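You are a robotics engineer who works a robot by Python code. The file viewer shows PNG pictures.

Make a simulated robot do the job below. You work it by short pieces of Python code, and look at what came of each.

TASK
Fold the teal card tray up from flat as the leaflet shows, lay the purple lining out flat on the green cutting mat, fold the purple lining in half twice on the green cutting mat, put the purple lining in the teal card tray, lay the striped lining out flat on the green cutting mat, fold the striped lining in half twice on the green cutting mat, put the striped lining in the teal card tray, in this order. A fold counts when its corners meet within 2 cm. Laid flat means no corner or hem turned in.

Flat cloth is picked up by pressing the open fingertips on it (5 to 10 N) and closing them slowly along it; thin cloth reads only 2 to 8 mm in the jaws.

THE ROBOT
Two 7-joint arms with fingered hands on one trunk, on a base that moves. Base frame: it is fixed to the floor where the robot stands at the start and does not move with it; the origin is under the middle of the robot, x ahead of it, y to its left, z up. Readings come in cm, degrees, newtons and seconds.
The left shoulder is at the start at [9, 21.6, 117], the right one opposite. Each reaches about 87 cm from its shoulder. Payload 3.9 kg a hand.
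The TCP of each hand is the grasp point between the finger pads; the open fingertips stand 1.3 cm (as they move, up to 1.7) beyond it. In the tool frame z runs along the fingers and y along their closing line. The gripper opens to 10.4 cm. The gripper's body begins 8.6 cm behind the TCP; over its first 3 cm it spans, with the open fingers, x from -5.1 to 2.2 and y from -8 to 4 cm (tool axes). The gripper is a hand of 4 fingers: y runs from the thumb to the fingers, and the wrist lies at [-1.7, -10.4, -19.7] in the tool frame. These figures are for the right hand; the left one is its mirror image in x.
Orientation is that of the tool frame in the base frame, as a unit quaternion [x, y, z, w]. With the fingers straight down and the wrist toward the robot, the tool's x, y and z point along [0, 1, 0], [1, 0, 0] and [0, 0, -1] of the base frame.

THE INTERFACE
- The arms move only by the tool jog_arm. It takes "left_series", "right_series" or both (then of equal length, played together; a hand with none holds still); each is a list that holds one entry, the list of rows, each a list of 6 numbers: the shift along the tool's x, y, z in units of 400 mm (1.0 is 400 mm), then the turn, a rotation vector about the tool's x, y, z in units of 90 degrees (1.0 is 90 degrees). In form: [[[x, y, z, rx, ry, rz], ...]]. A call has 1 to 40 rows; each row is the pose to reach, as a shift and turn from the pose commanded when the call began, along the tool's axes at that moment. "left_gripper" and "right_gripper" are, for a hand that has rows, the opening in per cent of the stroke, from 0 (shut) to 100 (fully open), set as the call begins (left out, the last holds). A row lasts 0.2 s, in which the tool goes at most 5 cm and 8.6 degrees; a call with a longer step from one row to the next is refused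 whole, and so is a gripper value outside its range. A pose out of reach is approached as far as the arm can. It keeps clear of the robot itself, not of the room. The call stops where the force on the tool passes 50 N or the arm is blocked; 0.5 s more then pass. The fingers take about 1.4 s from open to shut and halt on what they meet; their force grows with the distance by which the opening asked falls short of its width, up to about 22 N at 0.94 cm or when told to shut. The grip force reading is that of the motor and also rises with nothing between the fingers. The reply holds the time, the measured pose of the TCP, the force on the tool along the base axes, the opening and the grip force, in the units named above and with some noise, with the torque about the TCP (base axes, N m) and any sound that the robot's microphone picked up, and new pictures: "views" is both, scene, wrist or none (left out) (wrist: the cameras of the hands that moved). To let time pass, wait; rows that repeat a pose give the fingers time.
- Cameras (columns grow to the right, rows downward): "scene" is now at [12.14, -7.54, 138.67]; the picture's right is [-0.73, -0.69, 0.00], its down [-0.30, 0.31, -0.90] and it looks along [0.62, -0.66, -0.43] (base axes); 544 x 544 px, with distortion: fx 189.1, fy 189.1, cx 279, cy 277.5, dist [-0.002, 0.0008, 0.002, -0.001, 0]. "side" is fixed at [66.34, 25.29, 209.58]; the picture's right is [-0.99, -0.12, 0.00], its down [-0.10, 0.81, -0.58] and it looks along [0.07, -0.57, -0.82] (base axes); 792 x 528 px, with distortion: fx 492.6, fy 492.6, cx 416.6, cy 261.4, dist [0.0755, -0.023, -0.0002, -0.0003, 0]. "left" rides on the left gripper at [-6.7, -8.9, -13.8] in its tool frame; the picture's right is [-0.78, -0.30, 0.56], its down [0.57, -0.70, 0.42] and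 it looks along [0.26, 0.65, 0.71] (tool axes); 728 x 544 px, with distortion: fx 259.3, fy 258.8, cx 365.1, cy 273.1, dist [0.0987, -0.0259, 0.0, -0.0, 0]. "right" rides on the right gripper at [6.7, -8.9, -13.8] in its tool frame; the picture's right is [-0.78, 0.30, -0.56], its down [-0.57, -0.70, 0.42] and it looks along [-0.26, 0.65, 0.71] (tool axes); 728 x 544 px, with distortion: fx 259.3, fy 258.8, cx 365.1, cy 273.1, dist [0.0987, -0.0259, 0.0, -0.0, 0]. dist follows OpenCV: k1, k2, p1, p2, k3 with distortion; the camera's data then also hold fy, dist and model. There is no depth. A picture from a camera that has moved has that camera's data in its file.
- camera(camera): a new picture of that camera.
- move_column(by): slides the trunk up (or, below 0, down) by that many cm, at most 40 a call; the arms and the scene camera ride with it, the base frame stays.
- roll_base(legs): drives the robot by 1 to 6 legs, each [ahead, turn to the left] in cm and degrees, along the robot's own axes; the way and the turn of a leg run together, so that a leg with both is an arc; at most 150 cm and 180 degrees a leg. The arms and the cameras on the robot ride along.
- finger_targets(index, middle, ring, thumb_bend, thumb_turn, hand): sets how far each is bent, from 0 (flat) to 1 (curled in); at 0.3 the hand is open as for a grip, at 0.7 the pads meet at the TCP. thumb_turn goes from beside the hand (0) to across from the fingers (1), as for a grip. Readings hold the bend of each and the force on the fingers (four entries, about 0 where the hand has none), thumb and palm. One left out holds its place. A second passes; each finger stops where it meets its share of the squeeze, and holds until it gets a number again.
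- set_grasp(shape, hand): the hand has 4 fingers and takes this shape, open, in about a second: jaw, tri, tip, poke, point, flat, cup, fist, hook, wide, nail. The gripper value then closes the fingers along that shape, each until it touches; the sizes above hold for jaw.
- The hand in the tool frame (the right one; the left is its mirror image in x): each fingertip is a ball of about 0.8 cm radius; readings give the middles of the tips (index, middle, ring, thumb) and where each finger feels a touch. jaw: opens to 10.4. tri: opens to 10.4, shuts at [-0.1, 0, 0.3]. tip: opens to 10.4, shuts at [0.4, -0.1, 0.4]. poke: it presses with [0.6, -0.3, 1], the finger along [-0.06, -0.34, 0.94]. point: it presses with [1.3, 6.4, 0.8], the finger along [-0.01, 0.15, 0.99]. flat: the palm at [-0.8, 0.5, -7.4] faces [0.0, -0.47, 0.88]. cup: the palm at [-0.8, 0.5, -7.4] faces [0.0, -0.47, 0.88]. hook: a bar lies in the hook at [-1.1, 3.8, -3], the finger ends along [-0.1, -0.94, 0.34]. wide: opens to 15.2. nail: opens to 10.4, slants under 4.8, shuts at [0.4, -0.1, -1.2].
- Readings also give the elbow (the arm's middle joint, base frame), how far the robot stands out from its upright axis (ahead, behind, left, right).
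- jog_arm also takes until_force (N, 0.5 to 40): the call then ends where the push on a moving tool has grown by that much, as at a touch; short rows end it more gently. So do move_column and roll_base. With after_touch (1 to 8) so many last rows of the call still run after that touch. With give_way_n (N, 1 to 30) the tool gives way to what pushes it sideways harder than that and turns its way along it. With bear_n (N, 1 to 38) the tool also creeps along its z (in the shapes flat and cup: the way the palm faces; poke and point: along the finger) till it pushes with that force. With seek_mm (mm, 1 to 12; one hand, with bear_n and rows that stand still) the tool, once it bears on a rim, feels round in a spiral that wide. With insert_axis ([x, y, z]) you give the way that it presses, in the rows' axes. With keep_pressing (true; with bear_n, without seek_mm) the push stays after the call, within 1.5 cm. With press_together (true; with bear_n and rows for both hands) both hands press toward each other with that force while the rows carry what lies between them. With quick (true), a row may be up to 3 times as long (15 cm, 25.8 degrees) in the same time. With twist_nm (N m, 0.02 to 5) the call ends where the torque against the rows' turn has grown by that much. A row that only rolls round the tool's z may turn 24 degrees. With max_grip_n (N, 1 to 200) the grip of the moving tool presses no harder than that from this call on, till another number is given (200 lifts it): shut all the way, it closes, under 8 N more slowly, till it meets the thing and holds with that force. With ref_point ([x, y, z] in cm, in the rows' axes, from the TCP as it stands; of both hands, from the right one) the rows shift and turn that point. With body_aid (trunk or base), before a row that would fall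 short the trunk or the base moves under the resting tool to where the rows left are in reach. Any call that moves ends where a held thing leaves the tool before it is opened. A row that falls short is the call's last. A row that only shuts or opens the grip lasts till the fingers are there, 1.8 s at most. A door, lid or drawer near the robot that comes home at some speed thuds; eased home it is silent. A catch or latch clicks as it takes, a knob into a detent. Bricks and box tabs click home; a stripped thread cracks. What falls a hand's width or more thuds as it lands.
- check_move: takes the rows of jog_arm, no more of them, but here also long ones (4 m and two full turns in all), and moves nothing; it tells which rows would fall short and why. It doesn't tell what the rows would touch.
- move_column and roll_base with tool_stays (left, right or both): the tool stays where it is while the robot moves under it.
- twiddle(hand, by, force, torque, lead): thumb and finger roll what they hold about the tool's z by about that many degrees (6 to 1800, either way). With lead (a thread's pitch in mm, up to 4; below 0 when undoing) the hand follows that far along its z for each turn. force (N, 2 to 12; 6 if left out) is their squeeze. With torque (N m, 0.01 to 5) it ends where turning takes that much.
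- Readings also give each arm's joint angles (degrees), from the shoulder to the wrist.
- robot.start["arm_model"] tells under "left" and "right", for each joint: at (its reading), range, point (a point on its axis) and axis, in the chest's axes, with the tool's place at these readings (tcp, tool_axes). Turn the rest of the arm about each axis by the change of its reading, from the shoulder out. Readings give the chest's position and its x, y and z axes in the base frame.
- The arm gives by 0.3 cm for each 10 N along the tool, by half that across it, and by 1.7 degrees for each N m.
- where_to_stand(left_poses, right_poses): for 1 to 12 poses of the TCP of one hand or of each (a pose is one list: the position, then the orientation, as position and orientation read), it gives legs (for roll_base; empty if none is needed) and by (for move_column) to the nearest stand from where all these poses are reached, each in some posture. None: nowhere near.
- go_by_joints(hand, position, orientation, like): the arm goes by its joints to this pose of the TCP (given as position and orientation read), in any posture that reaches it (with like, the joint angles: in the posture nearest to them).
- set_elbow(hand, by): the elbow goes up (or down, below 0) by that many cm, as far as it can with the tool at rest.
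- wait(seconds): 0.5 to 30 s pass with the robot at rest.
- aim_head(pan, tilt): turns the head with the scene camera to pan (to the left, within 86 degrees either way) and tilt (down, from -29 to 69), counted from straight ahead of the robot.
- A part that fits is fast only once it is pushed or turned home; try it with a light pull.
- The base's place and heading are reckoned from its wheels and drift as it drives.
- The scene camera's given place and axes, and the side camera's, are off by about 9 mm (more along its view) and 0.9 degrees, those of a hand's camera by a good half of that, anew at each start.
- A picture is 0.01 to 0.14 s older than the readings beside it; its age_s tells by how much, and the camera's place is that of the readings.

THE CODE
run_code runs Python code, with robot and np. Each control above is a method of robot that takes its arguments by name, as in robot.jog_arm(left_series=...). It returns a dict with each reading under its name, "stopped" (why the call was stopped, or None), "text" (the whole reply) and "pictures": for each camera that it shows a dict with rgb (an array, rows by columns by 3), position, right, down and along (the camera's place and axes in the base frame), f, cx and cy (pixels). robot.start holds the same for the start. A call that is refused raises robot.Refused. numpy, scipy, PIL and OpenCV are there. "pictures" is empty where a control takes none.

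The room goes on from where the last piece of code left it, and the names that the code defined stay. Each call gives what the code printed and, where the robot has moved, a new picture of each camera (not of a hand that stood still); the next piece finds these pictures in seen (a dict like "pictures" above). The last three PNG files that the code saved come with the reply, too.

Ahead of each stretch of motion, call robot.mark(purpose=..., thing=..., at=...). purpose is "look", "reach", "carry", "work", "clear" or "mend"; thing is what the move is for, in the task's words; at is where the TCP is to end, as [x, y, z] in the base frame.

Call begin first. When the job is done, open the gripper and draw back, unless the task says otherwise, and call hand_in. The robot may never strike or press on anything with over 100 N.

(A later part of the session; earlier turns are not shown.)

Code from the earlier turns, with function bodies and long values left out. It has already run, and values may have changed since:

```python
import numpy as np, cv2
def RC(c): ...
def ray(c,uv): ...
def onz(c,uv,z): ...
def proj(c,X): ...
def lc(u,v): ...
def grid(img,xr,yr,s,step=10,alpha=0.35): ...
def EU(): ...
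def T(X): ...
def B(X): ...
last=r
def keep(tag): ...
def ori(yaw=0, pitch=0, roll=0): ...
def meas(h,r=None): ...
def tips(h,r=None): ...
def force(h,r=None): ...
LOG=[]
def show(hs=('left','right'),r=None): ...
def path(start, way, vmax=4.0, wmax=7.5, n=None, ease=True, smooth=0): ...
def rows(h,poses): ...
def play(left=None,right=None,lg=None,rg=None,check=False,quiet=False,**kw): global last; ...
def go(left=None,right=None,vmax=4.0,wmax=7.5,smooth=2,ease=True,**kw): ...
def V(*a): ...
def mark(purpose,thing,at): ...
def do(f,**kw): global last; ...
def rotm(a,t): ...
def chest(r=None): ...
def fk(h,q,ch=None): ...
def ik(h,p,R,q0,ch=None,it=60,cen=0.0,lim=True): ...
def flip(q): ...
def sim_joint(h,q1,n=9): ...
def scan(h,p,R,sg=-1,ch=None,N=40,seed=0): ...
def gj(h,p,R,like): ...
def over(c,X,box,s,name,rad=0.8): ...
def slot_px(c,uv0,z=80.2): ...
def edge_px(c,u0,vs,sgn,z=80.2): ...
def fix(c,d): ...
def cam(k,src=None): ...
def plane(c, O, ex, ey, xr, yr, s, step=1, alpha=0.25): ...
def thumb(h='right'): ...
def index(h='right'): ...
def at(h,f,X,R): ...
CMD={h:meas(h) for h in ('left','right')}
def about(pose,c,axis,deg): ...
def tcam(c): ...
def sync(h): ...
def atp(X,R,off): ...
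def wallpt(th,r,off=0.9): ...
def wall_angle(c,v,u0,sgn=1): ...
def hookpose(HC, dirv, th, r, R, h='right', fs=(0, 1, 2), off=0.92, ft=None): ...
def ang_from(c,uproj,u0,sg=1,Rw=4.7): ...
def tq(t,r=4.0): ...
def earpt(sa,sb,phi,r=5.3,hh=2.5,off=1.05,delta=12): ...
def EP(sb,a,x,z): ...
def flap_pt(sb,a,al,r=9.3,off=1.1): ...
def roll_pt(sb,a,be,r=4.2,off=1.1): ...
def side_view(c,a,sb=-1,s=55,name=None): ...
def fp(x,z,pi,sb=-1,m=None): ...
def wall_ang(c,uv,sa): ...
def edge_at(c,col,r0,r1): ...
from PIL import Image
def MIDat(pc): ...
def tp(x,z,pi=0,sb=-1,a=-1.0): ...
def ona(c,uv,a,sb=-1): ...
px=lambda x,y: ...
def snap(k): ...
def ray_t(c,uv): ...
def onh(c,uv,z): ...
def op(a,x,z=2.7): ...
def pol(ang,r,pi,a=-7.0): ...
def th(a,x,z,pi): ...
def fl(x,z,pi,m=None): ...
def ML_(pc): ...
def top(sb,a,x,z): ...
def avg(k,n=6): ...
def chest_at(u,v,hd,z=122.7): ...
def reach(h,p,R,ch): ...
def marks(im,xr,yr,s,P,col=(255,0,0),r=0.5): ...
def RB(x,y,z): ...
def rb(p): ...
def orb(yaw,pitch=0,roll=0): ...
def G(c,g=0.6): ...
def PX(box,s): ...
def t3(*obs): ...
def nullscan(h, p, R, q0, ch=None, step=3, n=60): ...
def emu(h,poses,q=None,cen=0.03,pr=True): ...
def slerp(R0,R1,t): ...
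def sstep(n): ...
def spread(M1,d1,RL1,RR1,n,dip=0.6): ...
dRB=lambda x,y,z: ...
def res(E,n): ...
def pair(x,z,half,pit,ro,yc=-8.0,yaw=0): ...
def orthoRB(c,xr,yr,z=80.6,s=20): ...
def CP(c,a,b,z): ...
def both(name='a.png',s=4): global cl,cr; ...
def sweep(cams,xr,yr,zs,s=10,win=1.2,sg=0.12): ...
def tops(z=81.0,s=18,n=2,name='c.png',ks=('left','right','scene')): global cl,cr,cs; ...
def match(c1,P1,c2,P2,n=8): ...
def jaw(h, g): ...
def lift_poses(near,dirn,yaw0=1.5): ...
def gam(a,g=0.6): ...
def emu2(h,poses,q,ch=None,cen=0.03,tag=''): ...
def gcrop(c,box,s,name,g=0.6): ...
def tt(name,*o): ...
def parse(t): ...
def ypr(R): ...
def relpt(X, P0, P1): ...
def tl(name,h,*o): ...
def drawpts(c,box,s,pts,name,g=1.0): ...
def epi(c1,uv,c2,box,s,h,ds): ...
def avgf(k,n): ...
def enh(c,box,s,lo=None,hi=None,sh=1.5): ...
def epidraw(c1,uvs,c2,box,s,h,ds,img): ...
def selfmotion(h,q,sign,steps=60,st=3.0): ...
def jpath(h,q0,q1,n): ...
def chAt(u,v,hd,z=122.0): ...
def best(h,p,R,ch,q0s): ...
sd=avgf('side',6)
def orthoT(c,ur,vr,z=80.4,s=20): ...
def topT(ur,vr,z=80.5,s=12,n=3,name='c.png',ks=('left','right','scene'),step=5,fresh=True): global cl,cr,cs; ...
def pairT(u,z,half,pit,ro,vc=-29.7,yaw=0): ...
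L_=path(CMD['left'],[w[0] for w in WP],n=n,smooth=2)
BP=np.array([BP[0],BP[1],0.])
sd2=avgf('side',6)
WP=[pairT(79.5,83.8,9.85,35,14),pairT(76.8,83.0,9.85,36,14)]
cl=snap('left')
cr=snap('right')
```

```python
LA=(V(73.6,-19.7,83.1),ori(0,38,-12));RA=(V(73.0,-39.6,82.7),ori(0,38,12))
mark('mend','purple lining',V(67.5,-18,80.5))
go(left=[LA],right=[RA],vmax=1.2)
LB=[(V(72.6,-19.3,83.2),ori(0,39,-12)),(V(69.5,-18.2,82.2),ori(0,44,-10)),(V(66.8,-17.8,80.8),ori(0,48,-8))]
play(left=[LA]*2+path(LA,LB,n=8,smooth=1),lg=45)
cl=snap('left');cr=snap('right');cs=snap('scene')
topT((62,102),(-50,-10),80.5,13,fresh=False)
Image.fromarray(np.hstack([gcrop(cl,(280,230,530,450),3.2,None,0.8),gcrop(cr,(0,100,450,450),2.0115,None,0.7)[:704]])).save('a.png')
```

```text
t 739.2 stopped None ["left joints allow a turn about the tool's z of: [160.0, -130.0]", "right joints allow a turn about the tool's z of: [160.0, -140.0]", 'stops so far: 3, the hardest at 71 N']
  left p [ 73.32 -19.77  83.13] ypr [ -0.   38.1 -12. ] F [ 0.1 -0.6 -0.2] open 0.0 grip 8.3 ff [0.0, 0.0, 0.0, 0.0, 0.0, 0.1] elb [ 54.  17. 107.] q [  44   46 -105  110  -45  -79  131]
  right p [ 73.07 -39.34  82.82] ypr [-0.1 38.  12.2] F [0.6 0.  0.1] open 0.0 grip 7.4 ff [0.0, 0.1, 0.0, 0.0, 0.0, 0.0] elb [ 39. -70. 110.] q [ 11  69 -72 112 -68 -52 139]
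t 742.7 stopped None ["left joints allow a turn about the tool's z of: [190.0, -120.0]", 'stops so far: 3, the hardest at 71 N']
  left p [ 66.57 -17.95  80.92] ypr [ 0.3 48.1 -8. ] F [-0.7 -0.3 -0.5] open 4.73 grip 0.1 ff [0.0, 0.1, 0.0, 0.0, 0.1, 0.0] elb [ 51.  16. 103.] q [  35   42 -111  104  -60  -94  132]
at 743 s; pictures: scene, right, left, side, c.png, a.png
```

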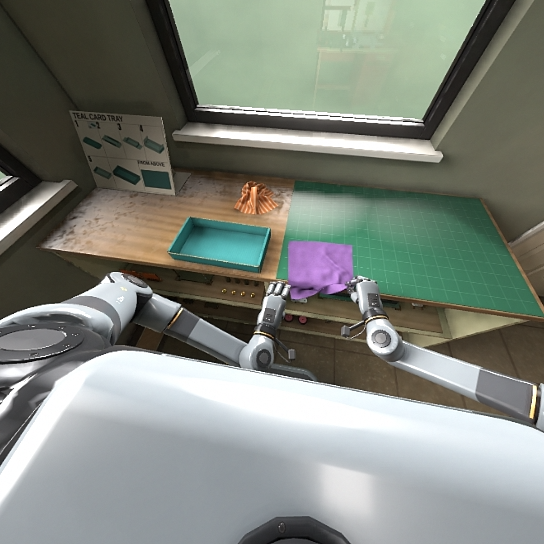

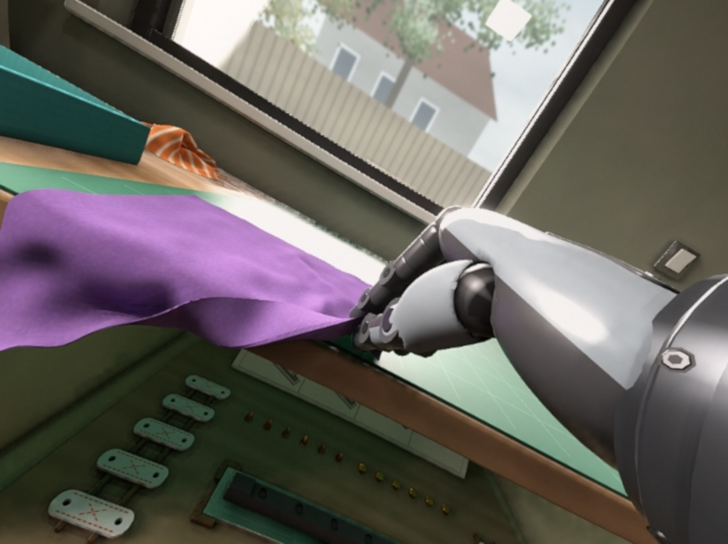

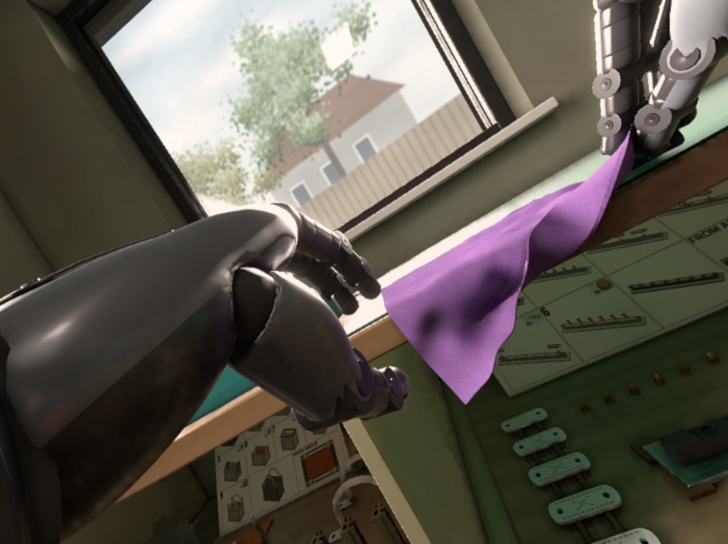

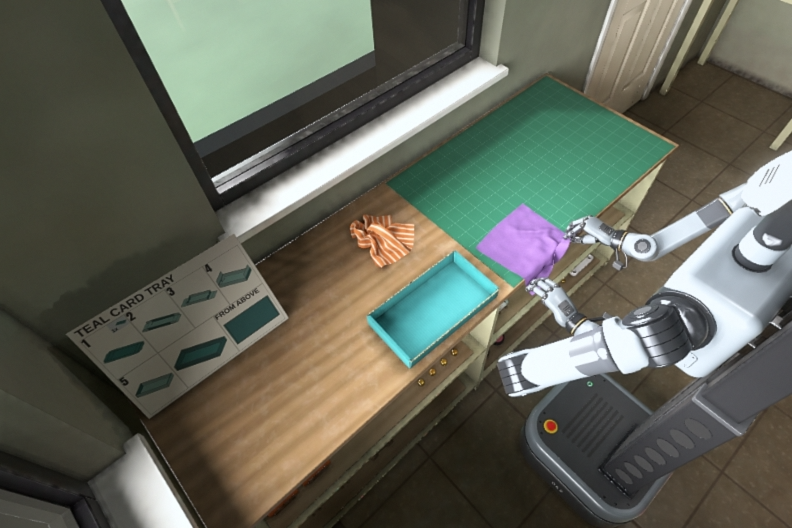

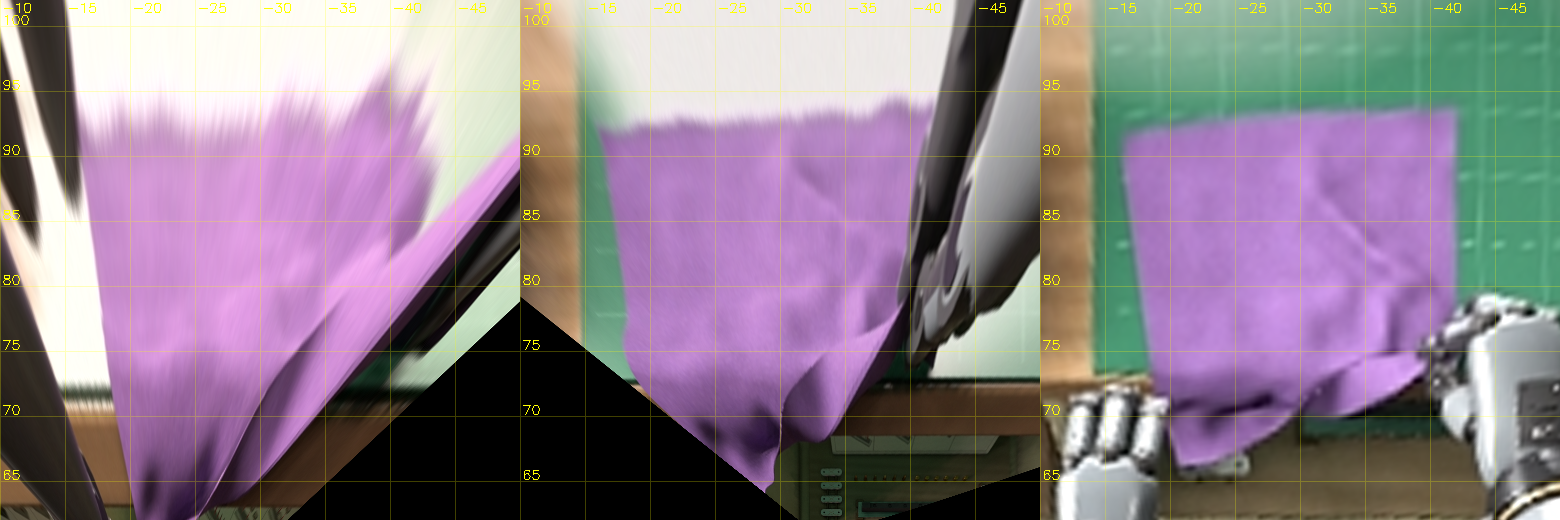

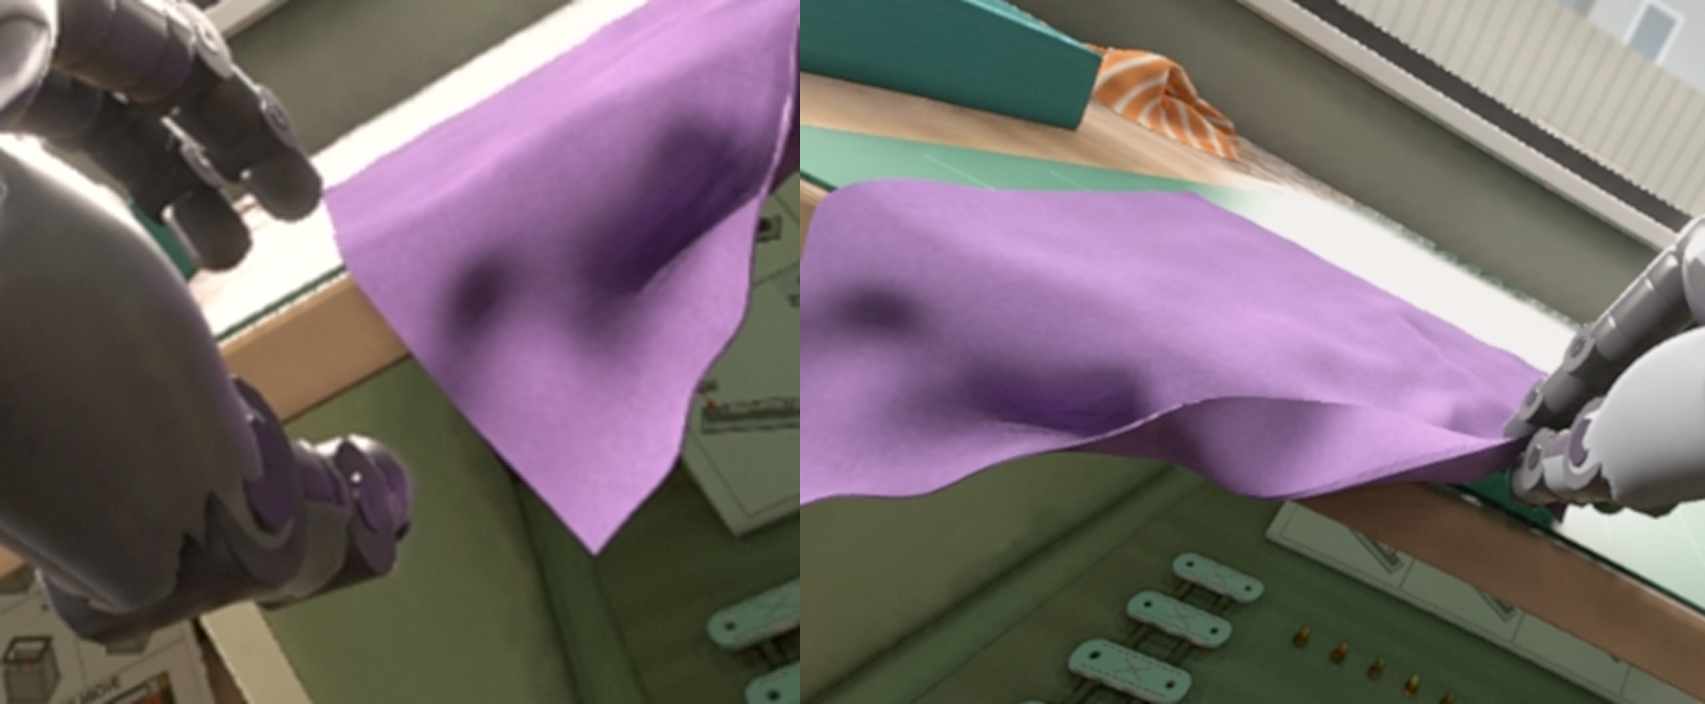

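```python
pl=PX((280,230),3.2)
def uvT(c,u,v,z): return tuple(np.ravel(proj(c,B(V(u,v,z)))))
def tq(name,*o):
    q,e=t3(*o);print(name,q.round(2),np.round(e,2));return q
K=tq('corner',(cl,pl(595,553)),(cs,uvT(cs,66.1,-20.7,80.5)))
def rayT(c,uv,ts):
    o,d=ray(c,uv);d=d/np.linalg.norm(d);return np.array([T(o+d*t) for t in ts]).round(1)
def onv(c,uv,v):
    o,d=ray(c,uv);o=T(o);d=T(d)-T(V(0,0,0));return o+d*(v-o[1])/d[1]
for a,v in (((340,255),-18.8),((410,355),-19.3),((500,455),-19.9)): print('side edge',onv(cl,pl(*a),v).round(1))
for a in ((675,460),(700,380),(748,305),(755,200)):
    print(a,rayT(cl,pl(*a),(16,18,20,22)).tolist())
print(tips('left'))
cs=avgf('scene',3);gcrop(cs,(255,230,385,320),9,'c.png',0.7);
```

```text
corner [ 69.42 -20.55  72.96] [0.12 0.12]
side edge [ 70.7 -18.8  81. ]
side edge [ 68.8 -19.3  78.7]
side edge [ 68.4 -19.9  76.1]
(675, 460) [[64.9, -22.7, 76.5], [66.7, -22.8, 75.5], [68.4, -22.9, 74.6], [70.2, -22.9, 73.6]]
(700, 380) [[65.3, -23.7, 77.3], [67.1, -23.9, 76.4], [68.8, -24.1, 75.6], [70.6, -24.3, 74.7]]
(748, 305) [[65.4, -25.0, 78.0], [67.2, -25.4, 77.2], [69.0, -25.7, 76.4], [70.8, -26.1, 75.6]]
(755, 200) [[65.7, -26.0, 79.3], [67.5, -26.5, 78.7], [69.4, -27.0, 78.1], [71.2, -27.4, 77.5]]
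[[ 68.83 -18.99  83.  ]
 [ 69.03 -16.9   82.88]
 [ 69.04 -14.75  82.99]
 [ 64.64 -18.03  78.36]]
at 743 s; pictures: c.png
```

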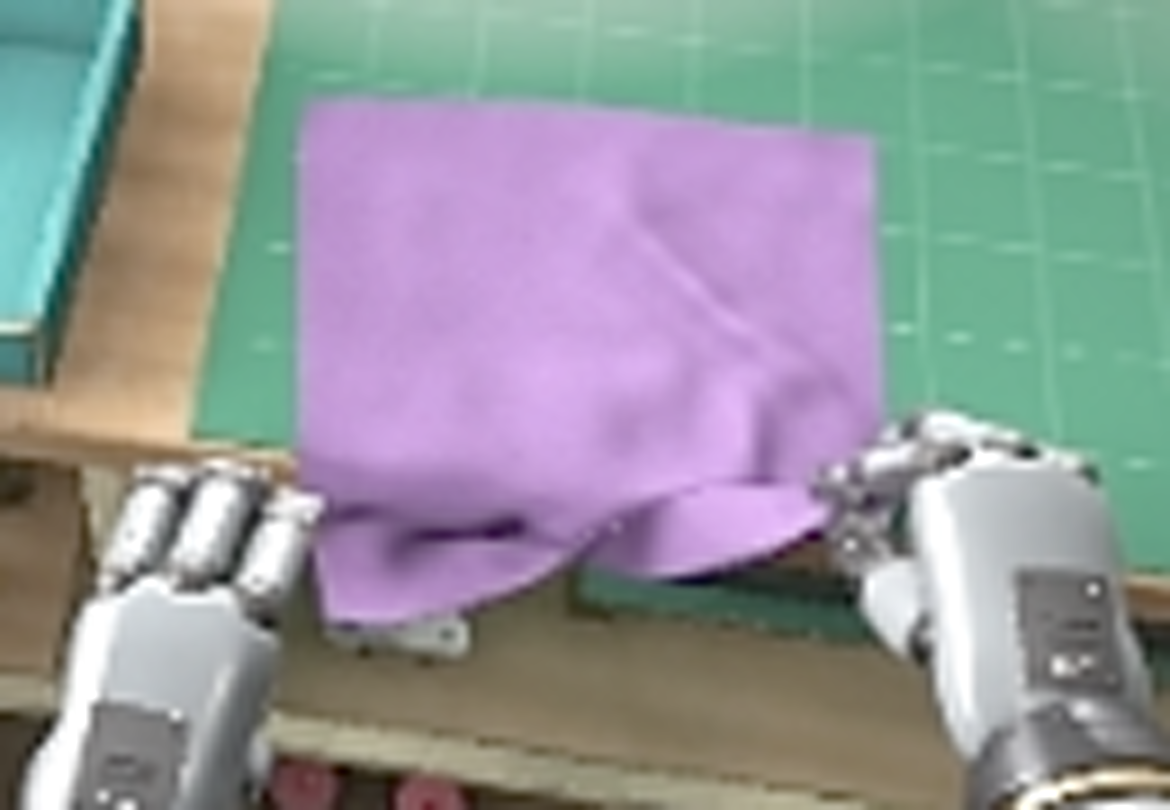

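```python
RD=ori(0,22,-6);th=V(0,-1.35,0.36)
def tipat(X,R,off=th): return (np.array(X,float)-R@off,R)
A=tipat((88.0,-20.5,82.0),RD)
mark('mend','purple lining',tipat((92,-20.3,81.3),RD)[0])
go(left=[(V(68.5,-18.3,85.5),ori(0,42,-8)),(V(78,-19.5,87),ori(0,30,-6)),(A[0]+V(-1.5,0,2.2),RD),A],vmax=3.5,lg=9,smooth=2)
A1=tipat((88.0,-20.5,81.25),RD);A2=tipat((92.1,-20.2,81.25),RD)
play(left=[tipat((88.0,-20.5,81.5),RD),A1,A1])
print(tips('left'))
```

```text
t 745.6 stopped None ["left joints allow a turn about the tool's z of: [360.0, -130.0]", 'stops so far: 3, the hardest at 71 N']
  left p [ 88.94 -20.68  82.89] ypr [ 0.3 22.1 -6. ] F [-0.2  0.4  0.3] open 0.98 grip 0.0 ff [0.1, 0.0, 0.1, 0.0, 0.0, 0.0] elb [ 59.  13. 110.] q [ 55  40 -92  94  -9 -58 114]
t 746.3 stopped None ["left joints allow a turn about the tool's z of: [360.0, -130.0]", 'stops so far: 3, the hardest at 71 N']
  left p [ 88.82 -20.52  82.18] ypr [ 0.2 22.1 -6. ] F [-0.7 -0.3 -0.8] open 0.98 grip 0.0 ff [0.1, 0.1, 0.0, 0.0, 0.0, 0.0] elb [ 59.  13. 109.] q [ 54  39 -92  92 -10 -58 115]
[[ 90.06 -21.3   82.3 ]
 [ 90.17 -19.5   82.29]
 [ 90.08 -17.44  82.38]
 [ 87.72 -20.53  81.4 ]]
at 746 s; pictures: scene, left, side
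```

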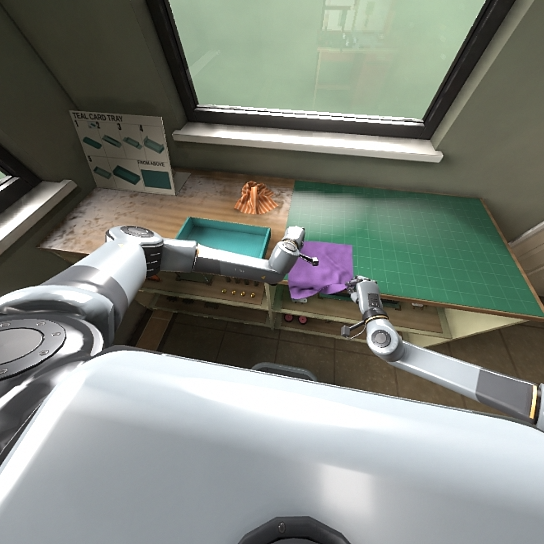

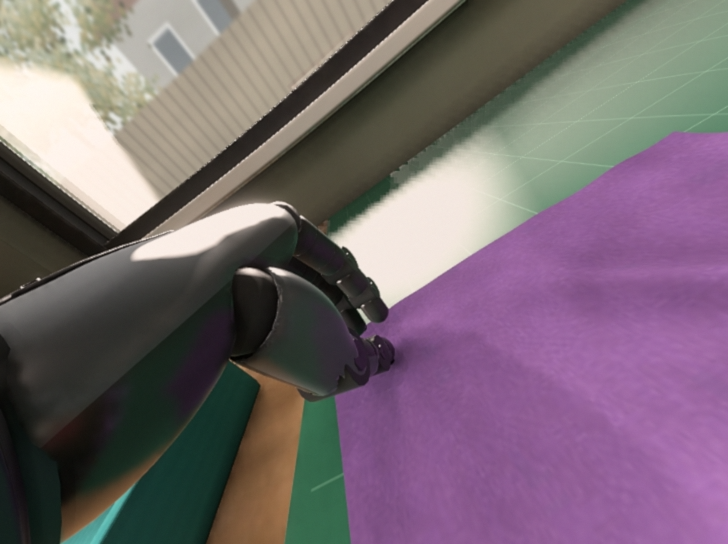

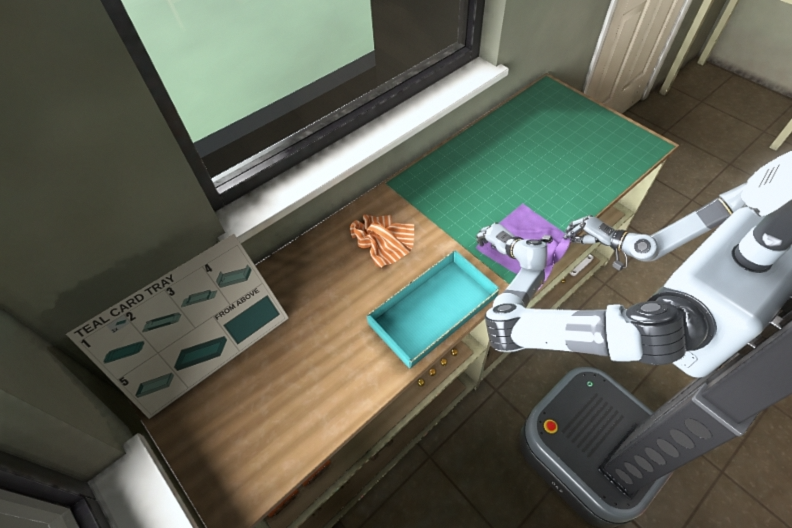

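```python
show()
print(tips('left')); print(tips('right'))
import inspect
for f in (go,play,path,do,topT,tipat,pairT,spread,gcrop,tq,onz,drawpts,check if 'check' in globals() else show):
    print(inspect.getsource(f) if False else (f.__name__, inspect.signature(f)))
print(A2)
```

```text
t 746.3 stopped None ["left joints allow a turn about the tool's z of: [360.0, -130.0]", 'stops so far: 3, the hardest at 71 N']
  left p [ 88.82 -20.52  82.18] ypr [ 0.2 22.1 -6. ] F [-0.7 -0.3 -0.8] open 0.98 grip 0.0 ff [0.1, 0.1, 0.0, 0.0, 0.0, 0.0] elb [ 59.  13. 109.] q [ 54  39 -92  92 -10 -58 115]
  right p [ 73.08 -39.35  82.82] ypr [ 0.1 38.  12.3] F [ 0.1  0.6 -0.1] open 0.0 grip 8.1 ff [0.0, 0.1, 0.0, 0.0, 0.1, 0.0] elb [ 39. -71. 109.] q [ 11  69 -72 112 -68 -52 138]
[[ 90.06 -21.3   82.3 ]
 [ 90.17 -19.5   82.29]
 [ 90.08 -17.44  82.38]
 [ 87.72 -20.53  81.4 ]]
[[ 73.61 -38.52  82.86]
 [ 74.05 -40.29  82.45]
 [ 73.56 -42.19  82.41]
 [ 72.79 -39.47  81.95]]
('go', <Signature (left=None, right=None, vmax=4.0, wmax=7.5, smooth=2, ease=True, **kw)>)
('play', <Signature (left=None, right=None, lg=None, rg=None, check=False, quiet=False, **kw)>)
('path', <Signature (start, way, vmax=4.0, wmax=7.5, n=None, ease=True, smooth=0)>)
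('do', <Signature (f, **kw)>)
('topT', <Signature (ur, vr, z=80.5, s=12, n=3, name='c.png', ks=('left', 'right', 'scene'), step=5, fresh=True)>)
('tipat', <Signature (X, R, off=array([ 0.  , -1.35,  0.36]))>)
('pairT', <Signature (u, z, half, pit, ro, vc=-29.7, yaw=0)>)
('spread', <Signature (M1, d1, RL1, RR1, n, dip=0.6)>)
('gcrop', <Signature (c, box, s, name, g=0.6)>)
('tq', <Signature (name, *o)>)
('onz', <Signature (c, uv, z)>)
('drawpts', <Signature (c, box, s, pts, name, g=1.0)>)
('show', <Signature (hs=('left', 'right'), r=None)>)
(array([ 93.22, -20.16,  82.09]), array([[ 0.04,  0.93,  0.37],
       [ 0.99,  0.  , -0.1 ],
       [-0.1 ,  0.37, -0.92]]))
at 746 s; pictures: none, as the robot has not moved
```

```python
topT((60,105),(-55,-5),z=80.5,s=10,name='c.png')
c=snap('side')
from PIL import Image
Image.fromarray(c['rgb']).save('side.png')
Image.fromarray(cs['rgb']).resize((1088,1088),Image.LANCZOS).save('scene.png')
```

```text
at 746 s; pictures: c.png, side.png, scene.png
```

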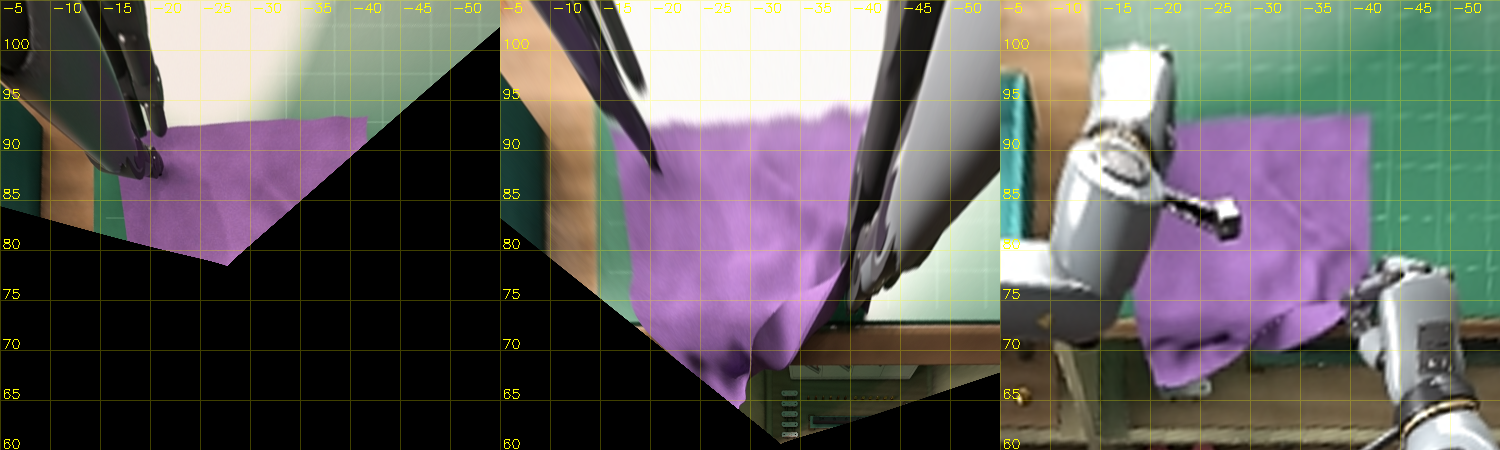

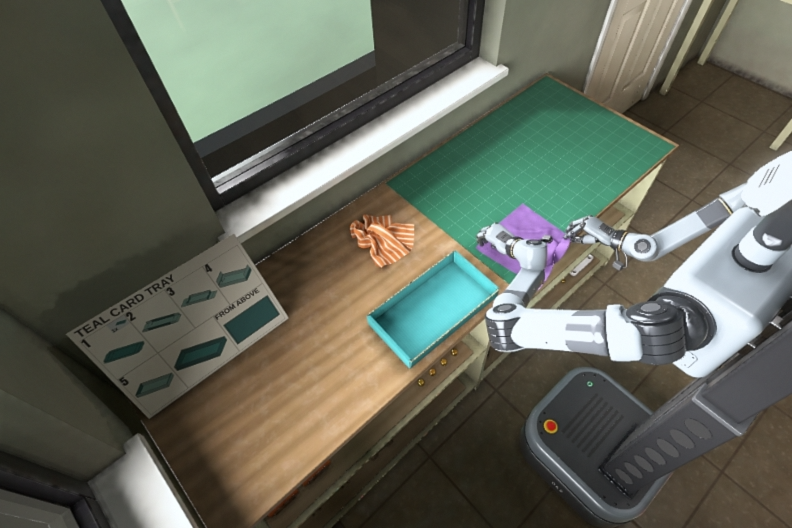

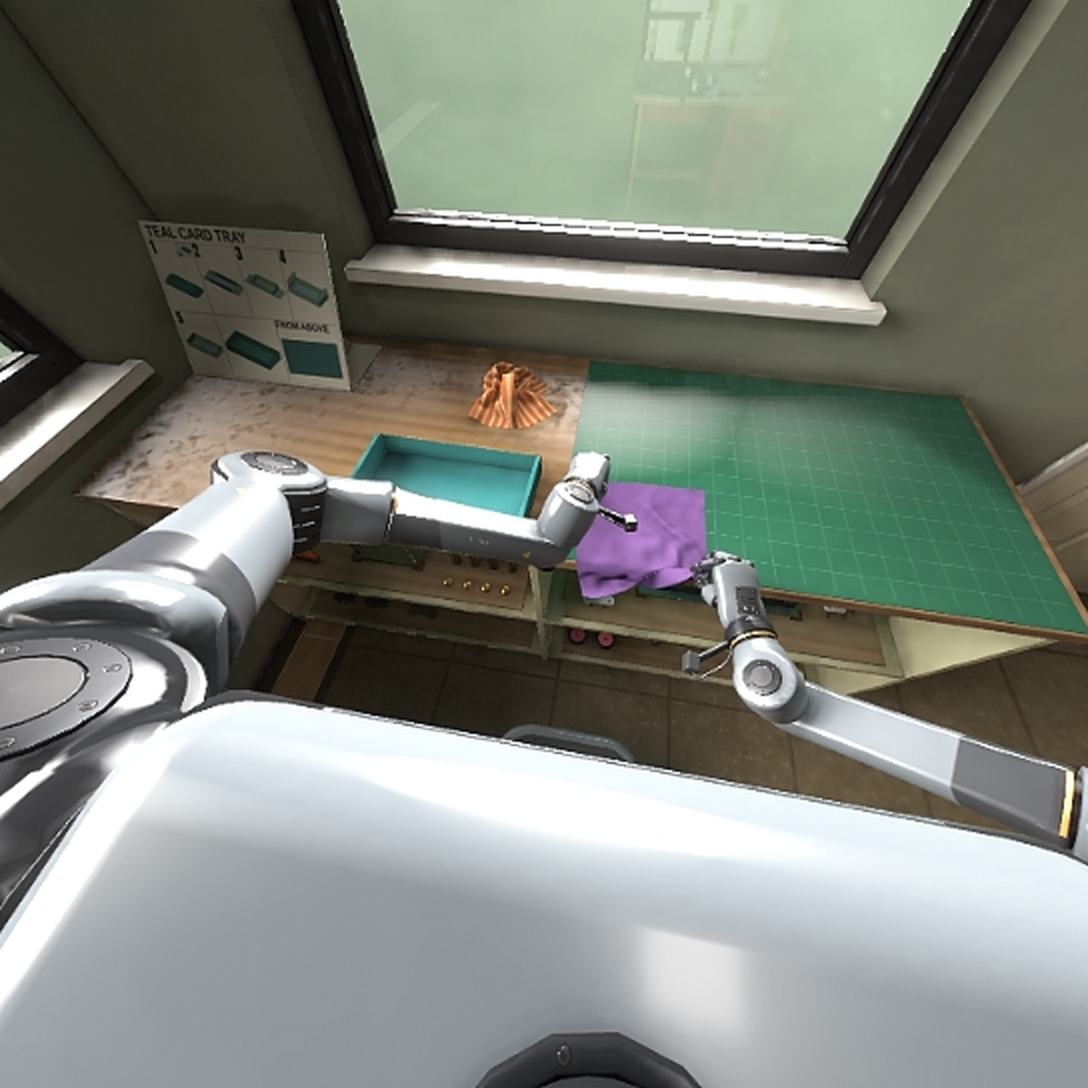

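```python
mark('work','purple lining',A2[0])
p0,R0=CMD['left']
print(p0, ypr(R0))
P1=(p0+V(0,0,-0.12),R0)
poses=[P1]*2+path(P1,[A2],n=6)+[A2]
r=play(left=poses,bear_n=2.2)
print(tips('left'))
topT((60,105),(-55,-5),z=80.5,s=10,name='c.png')
```

```text
[ 89.12 -20.46  82.09] [ 0.25 22.   -6.  ]
t 748.4 stopped None ["left joints allow a turn about the tool's z of: [140.0, -130.0]", 'stops so far: 3, the hardest at 71 N']
  left p [ 93.07 -20.23  82.11] ypr [ 0.2 22.1 -6. ] F [-0.7  0.4  1.2] open 1.09 grip 0.1 ff [0.0, 0.1, 0.0, 0.1, 0.0, 0.0] elb [ 59.  11. 109.] q [ 55  36 -91  84  -8 -52 113]
[[ 94.32 -21.    82.23]
 [ 94.42 -19.21  82.22]
 [ 94.33 -17.14  82.31]
 [ 91.97 -20.23  81.33]]
at 748 s; pictures: scene, left, side, c.png
```

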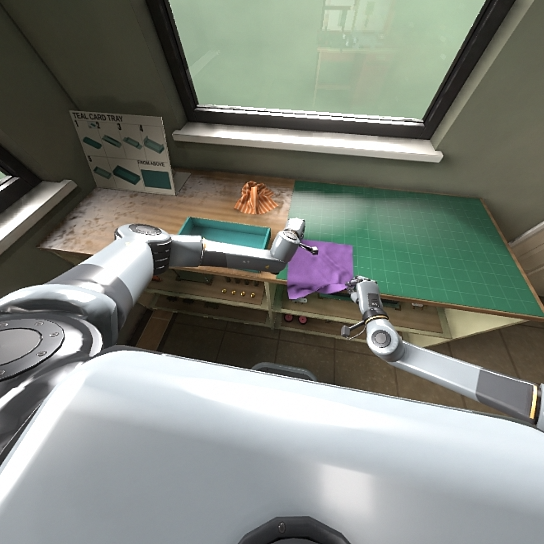

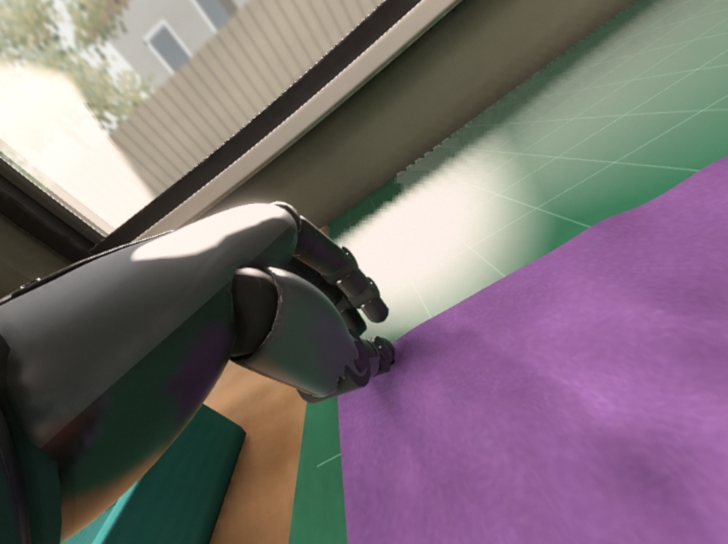

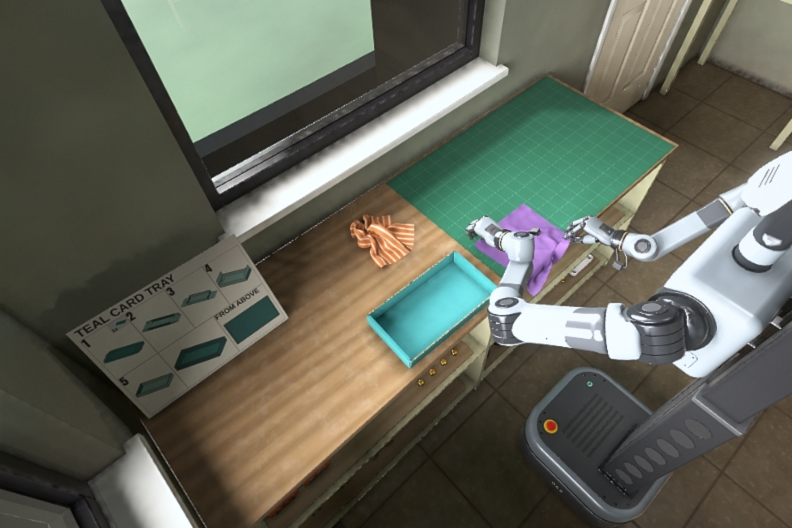

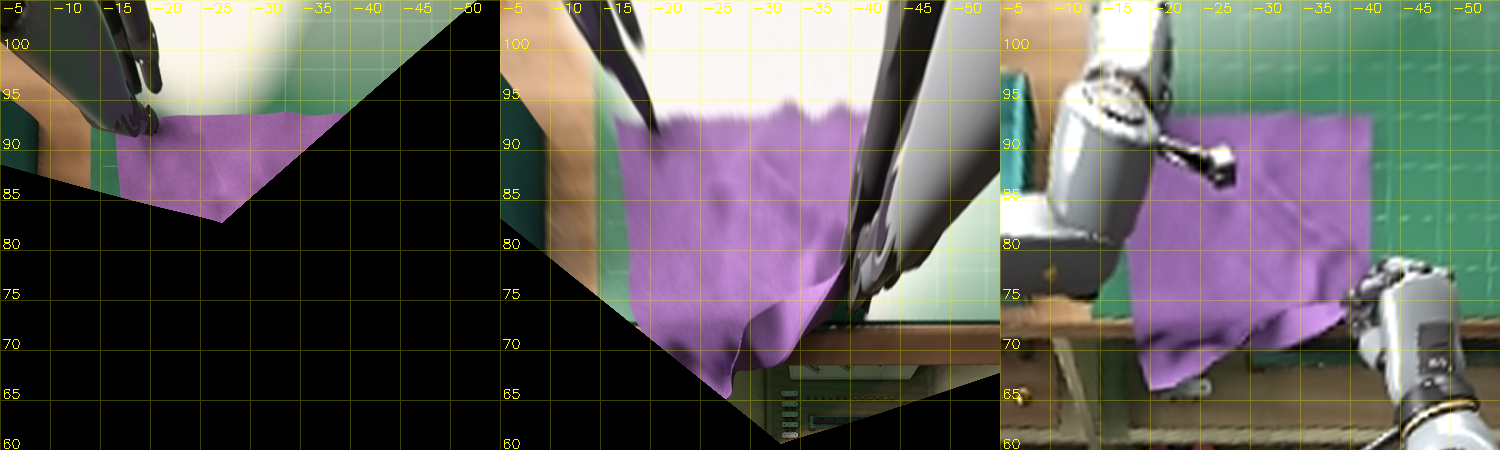

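```python
p0,R0=CMD['left']
A3=(p0+V(3.0,0.1,0),R0)
mark('work','purple lining',A3[0])
poses=[(p0,R0)]*3+path((p0,R0),[A3],n=5)+[A3]
r=play(left=poses,bear_n=3.5)
print(tips('left'))
topT((60,105),(-55,-5),z=80.5,s=10,name='c.png')
```

```text
t 750.6 stopped None ["left joints allow a turn about the tool's z of: [120.0, -100.0]", 'stops so far: 3, the hardest at 71 N']
  left p [ 96.03 -20.3   82.14] ypr [ 0.1 22.2 -6. ] F [-0.2 -0.4  1.7] open 1.07 grip 0.0 ff [0.0, 0.0, 0.0, 0.0, 0.0, 0.0] elb [ 60.  10. 109.] q [ 56  34 -90  77  -6 -47 112]
[[ 97.28 -21.07  82.26]
 [ 97.38 -19.28  82.25]
 [ 97.3  -17.22  82.34]
 [ 94.83 -20.35  81.34]]
at 751 s; pictures: scene, left, side, c.png
```

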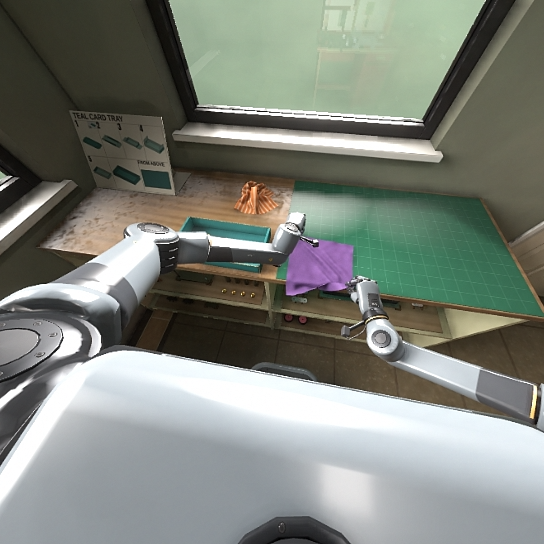

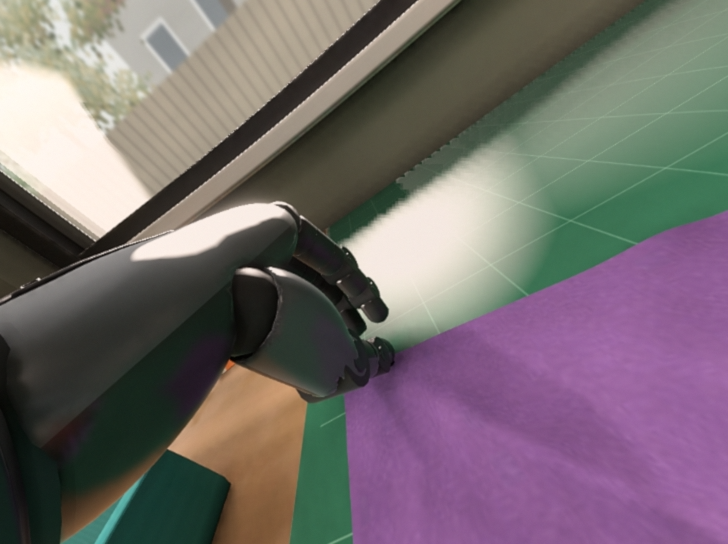

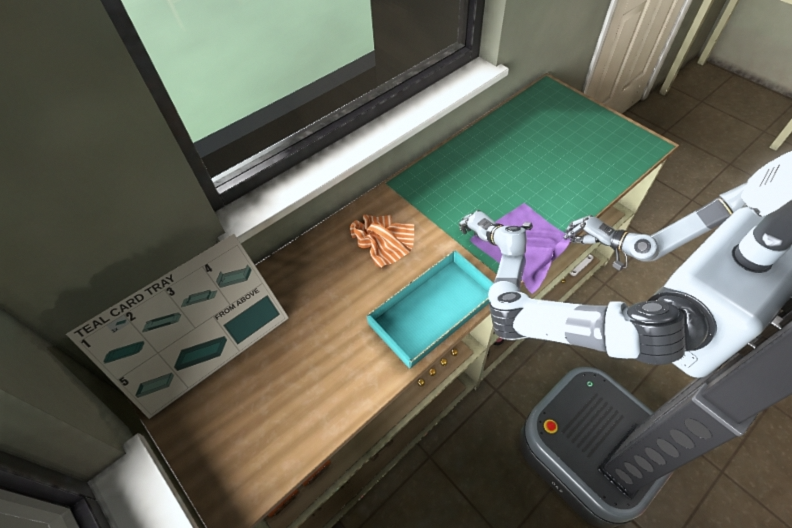

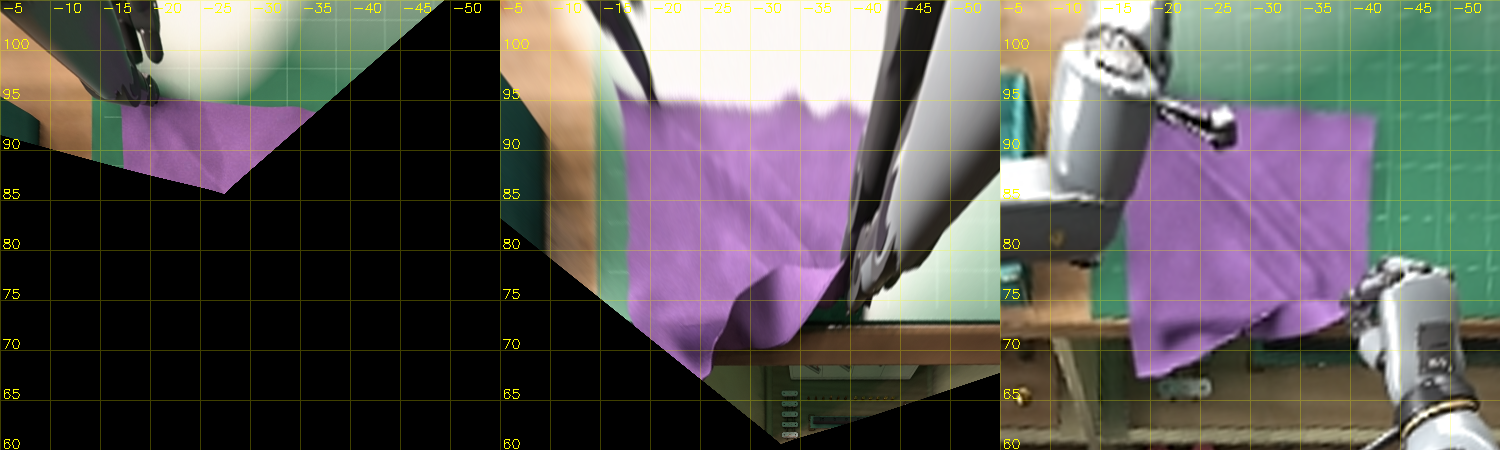

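```python
cd=avgf('side',4)
gcrop(cs,(275,260,375,320),10,'a.png',0.8)
gcrop(cd,(490,220,590,310),9,'b.png',0.8)
Image.fromarray(cr['rgb']).resize((1456,1088),Image.LANCZOS).save('c.png')
```

```text
at 751 s; pictures: a.png, b.png, c.png
```

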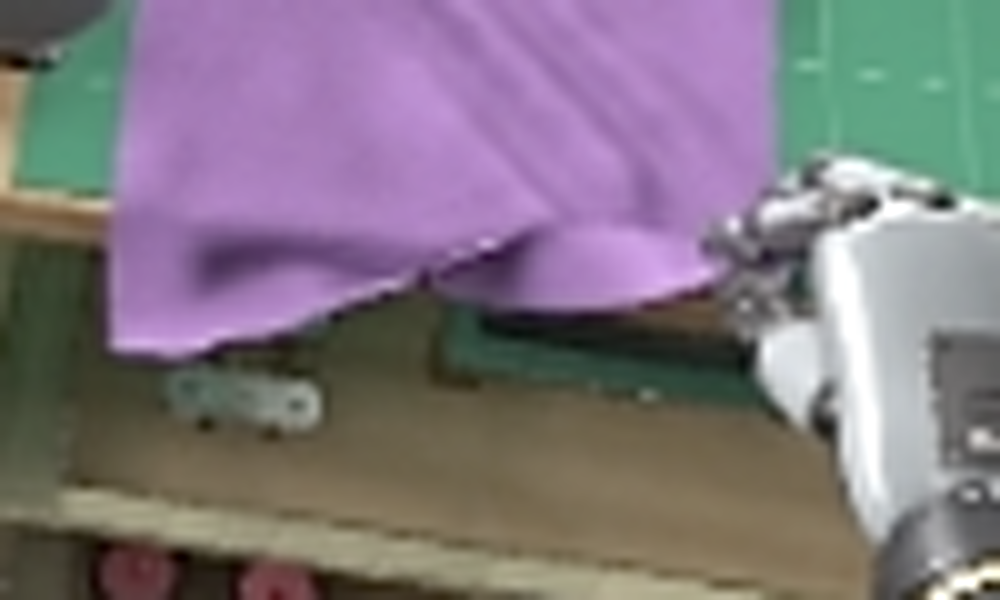

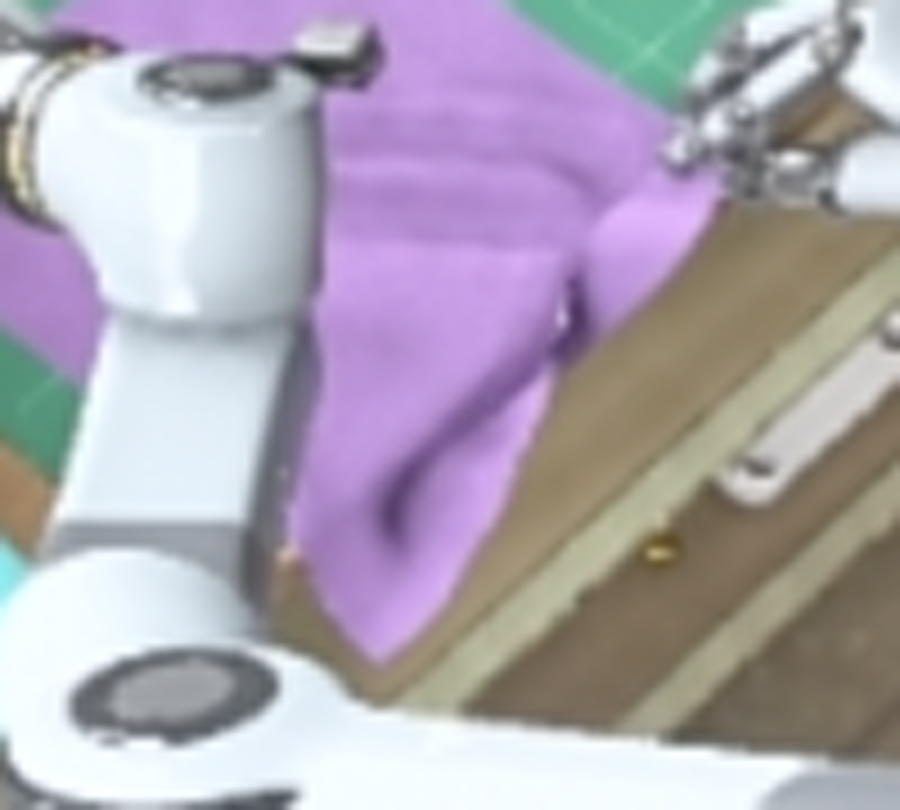

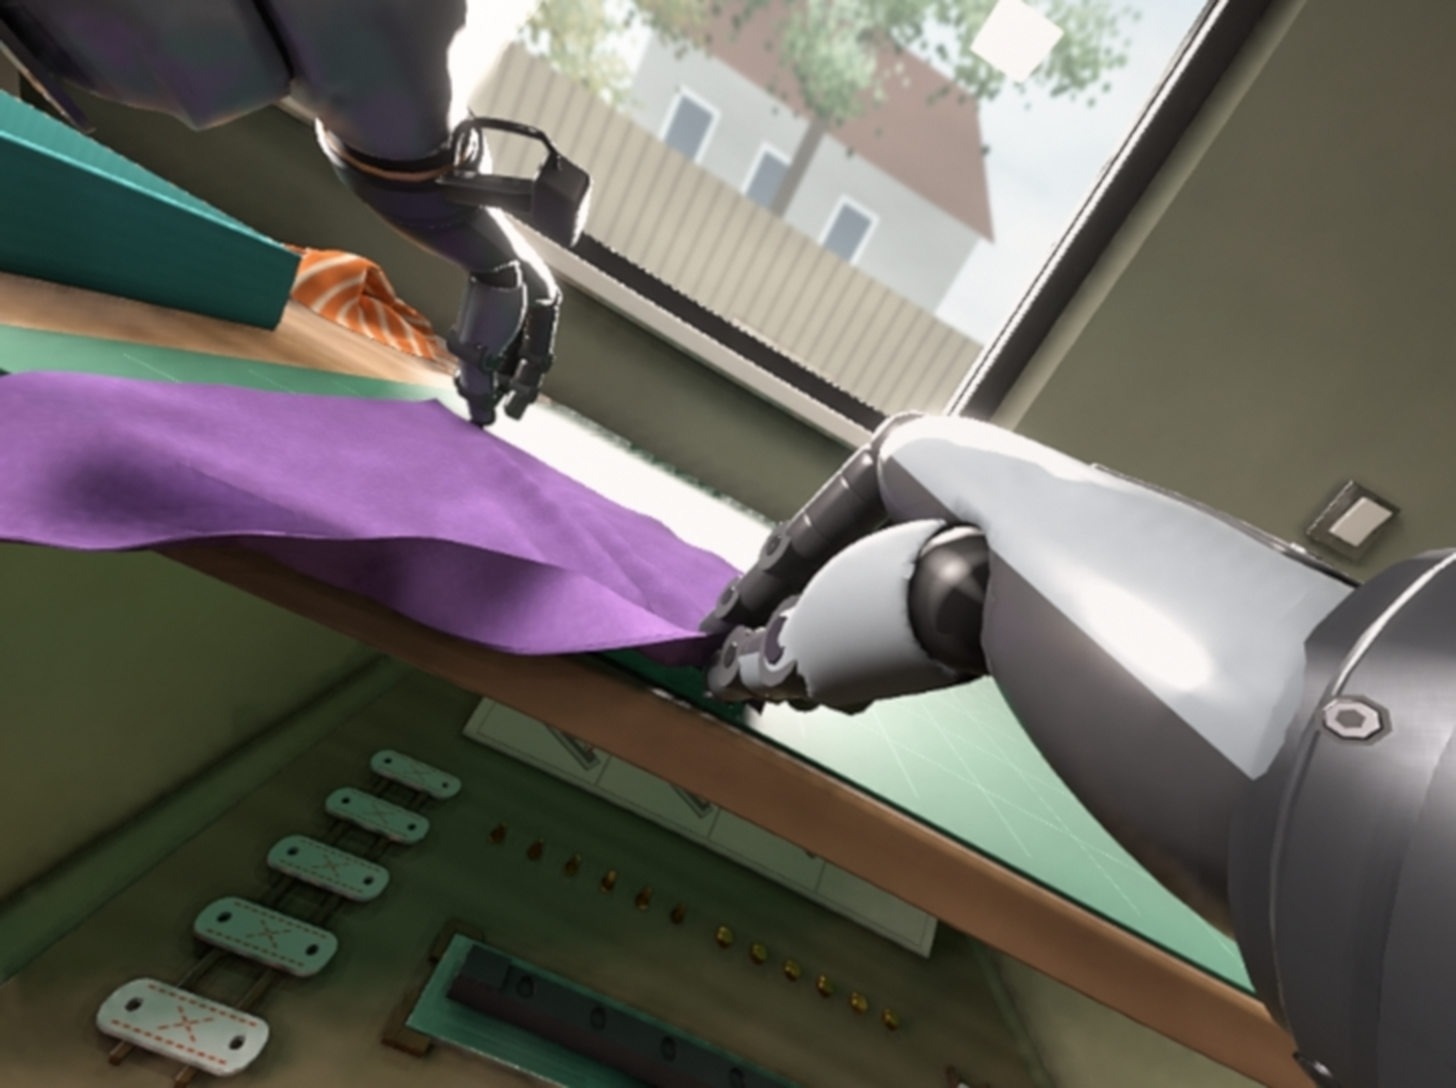

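```python
ps=PX((275,260,375,320),10); pd_=PX((490,220,590,310),9)
print(ps(110,350))
tq('NL',(cs,ps(110,350)),(cd,pd_(378,660)))
tq('wave',(cs,ps(555,215)),(cd,pd_(578,245)))
print(onz(cr,(437/2,401/2),80.6))
```

```text
(285.55, 294.55)
NL [ 68.57 -18.72  78.76] [0.45 0.45]
wave [ 73.05 -33.07  84.95] [0.5 0.5]
[ 61.86 -74.57  80.6 ]
at 751 s; pictures: none, as the robot has not moved
```

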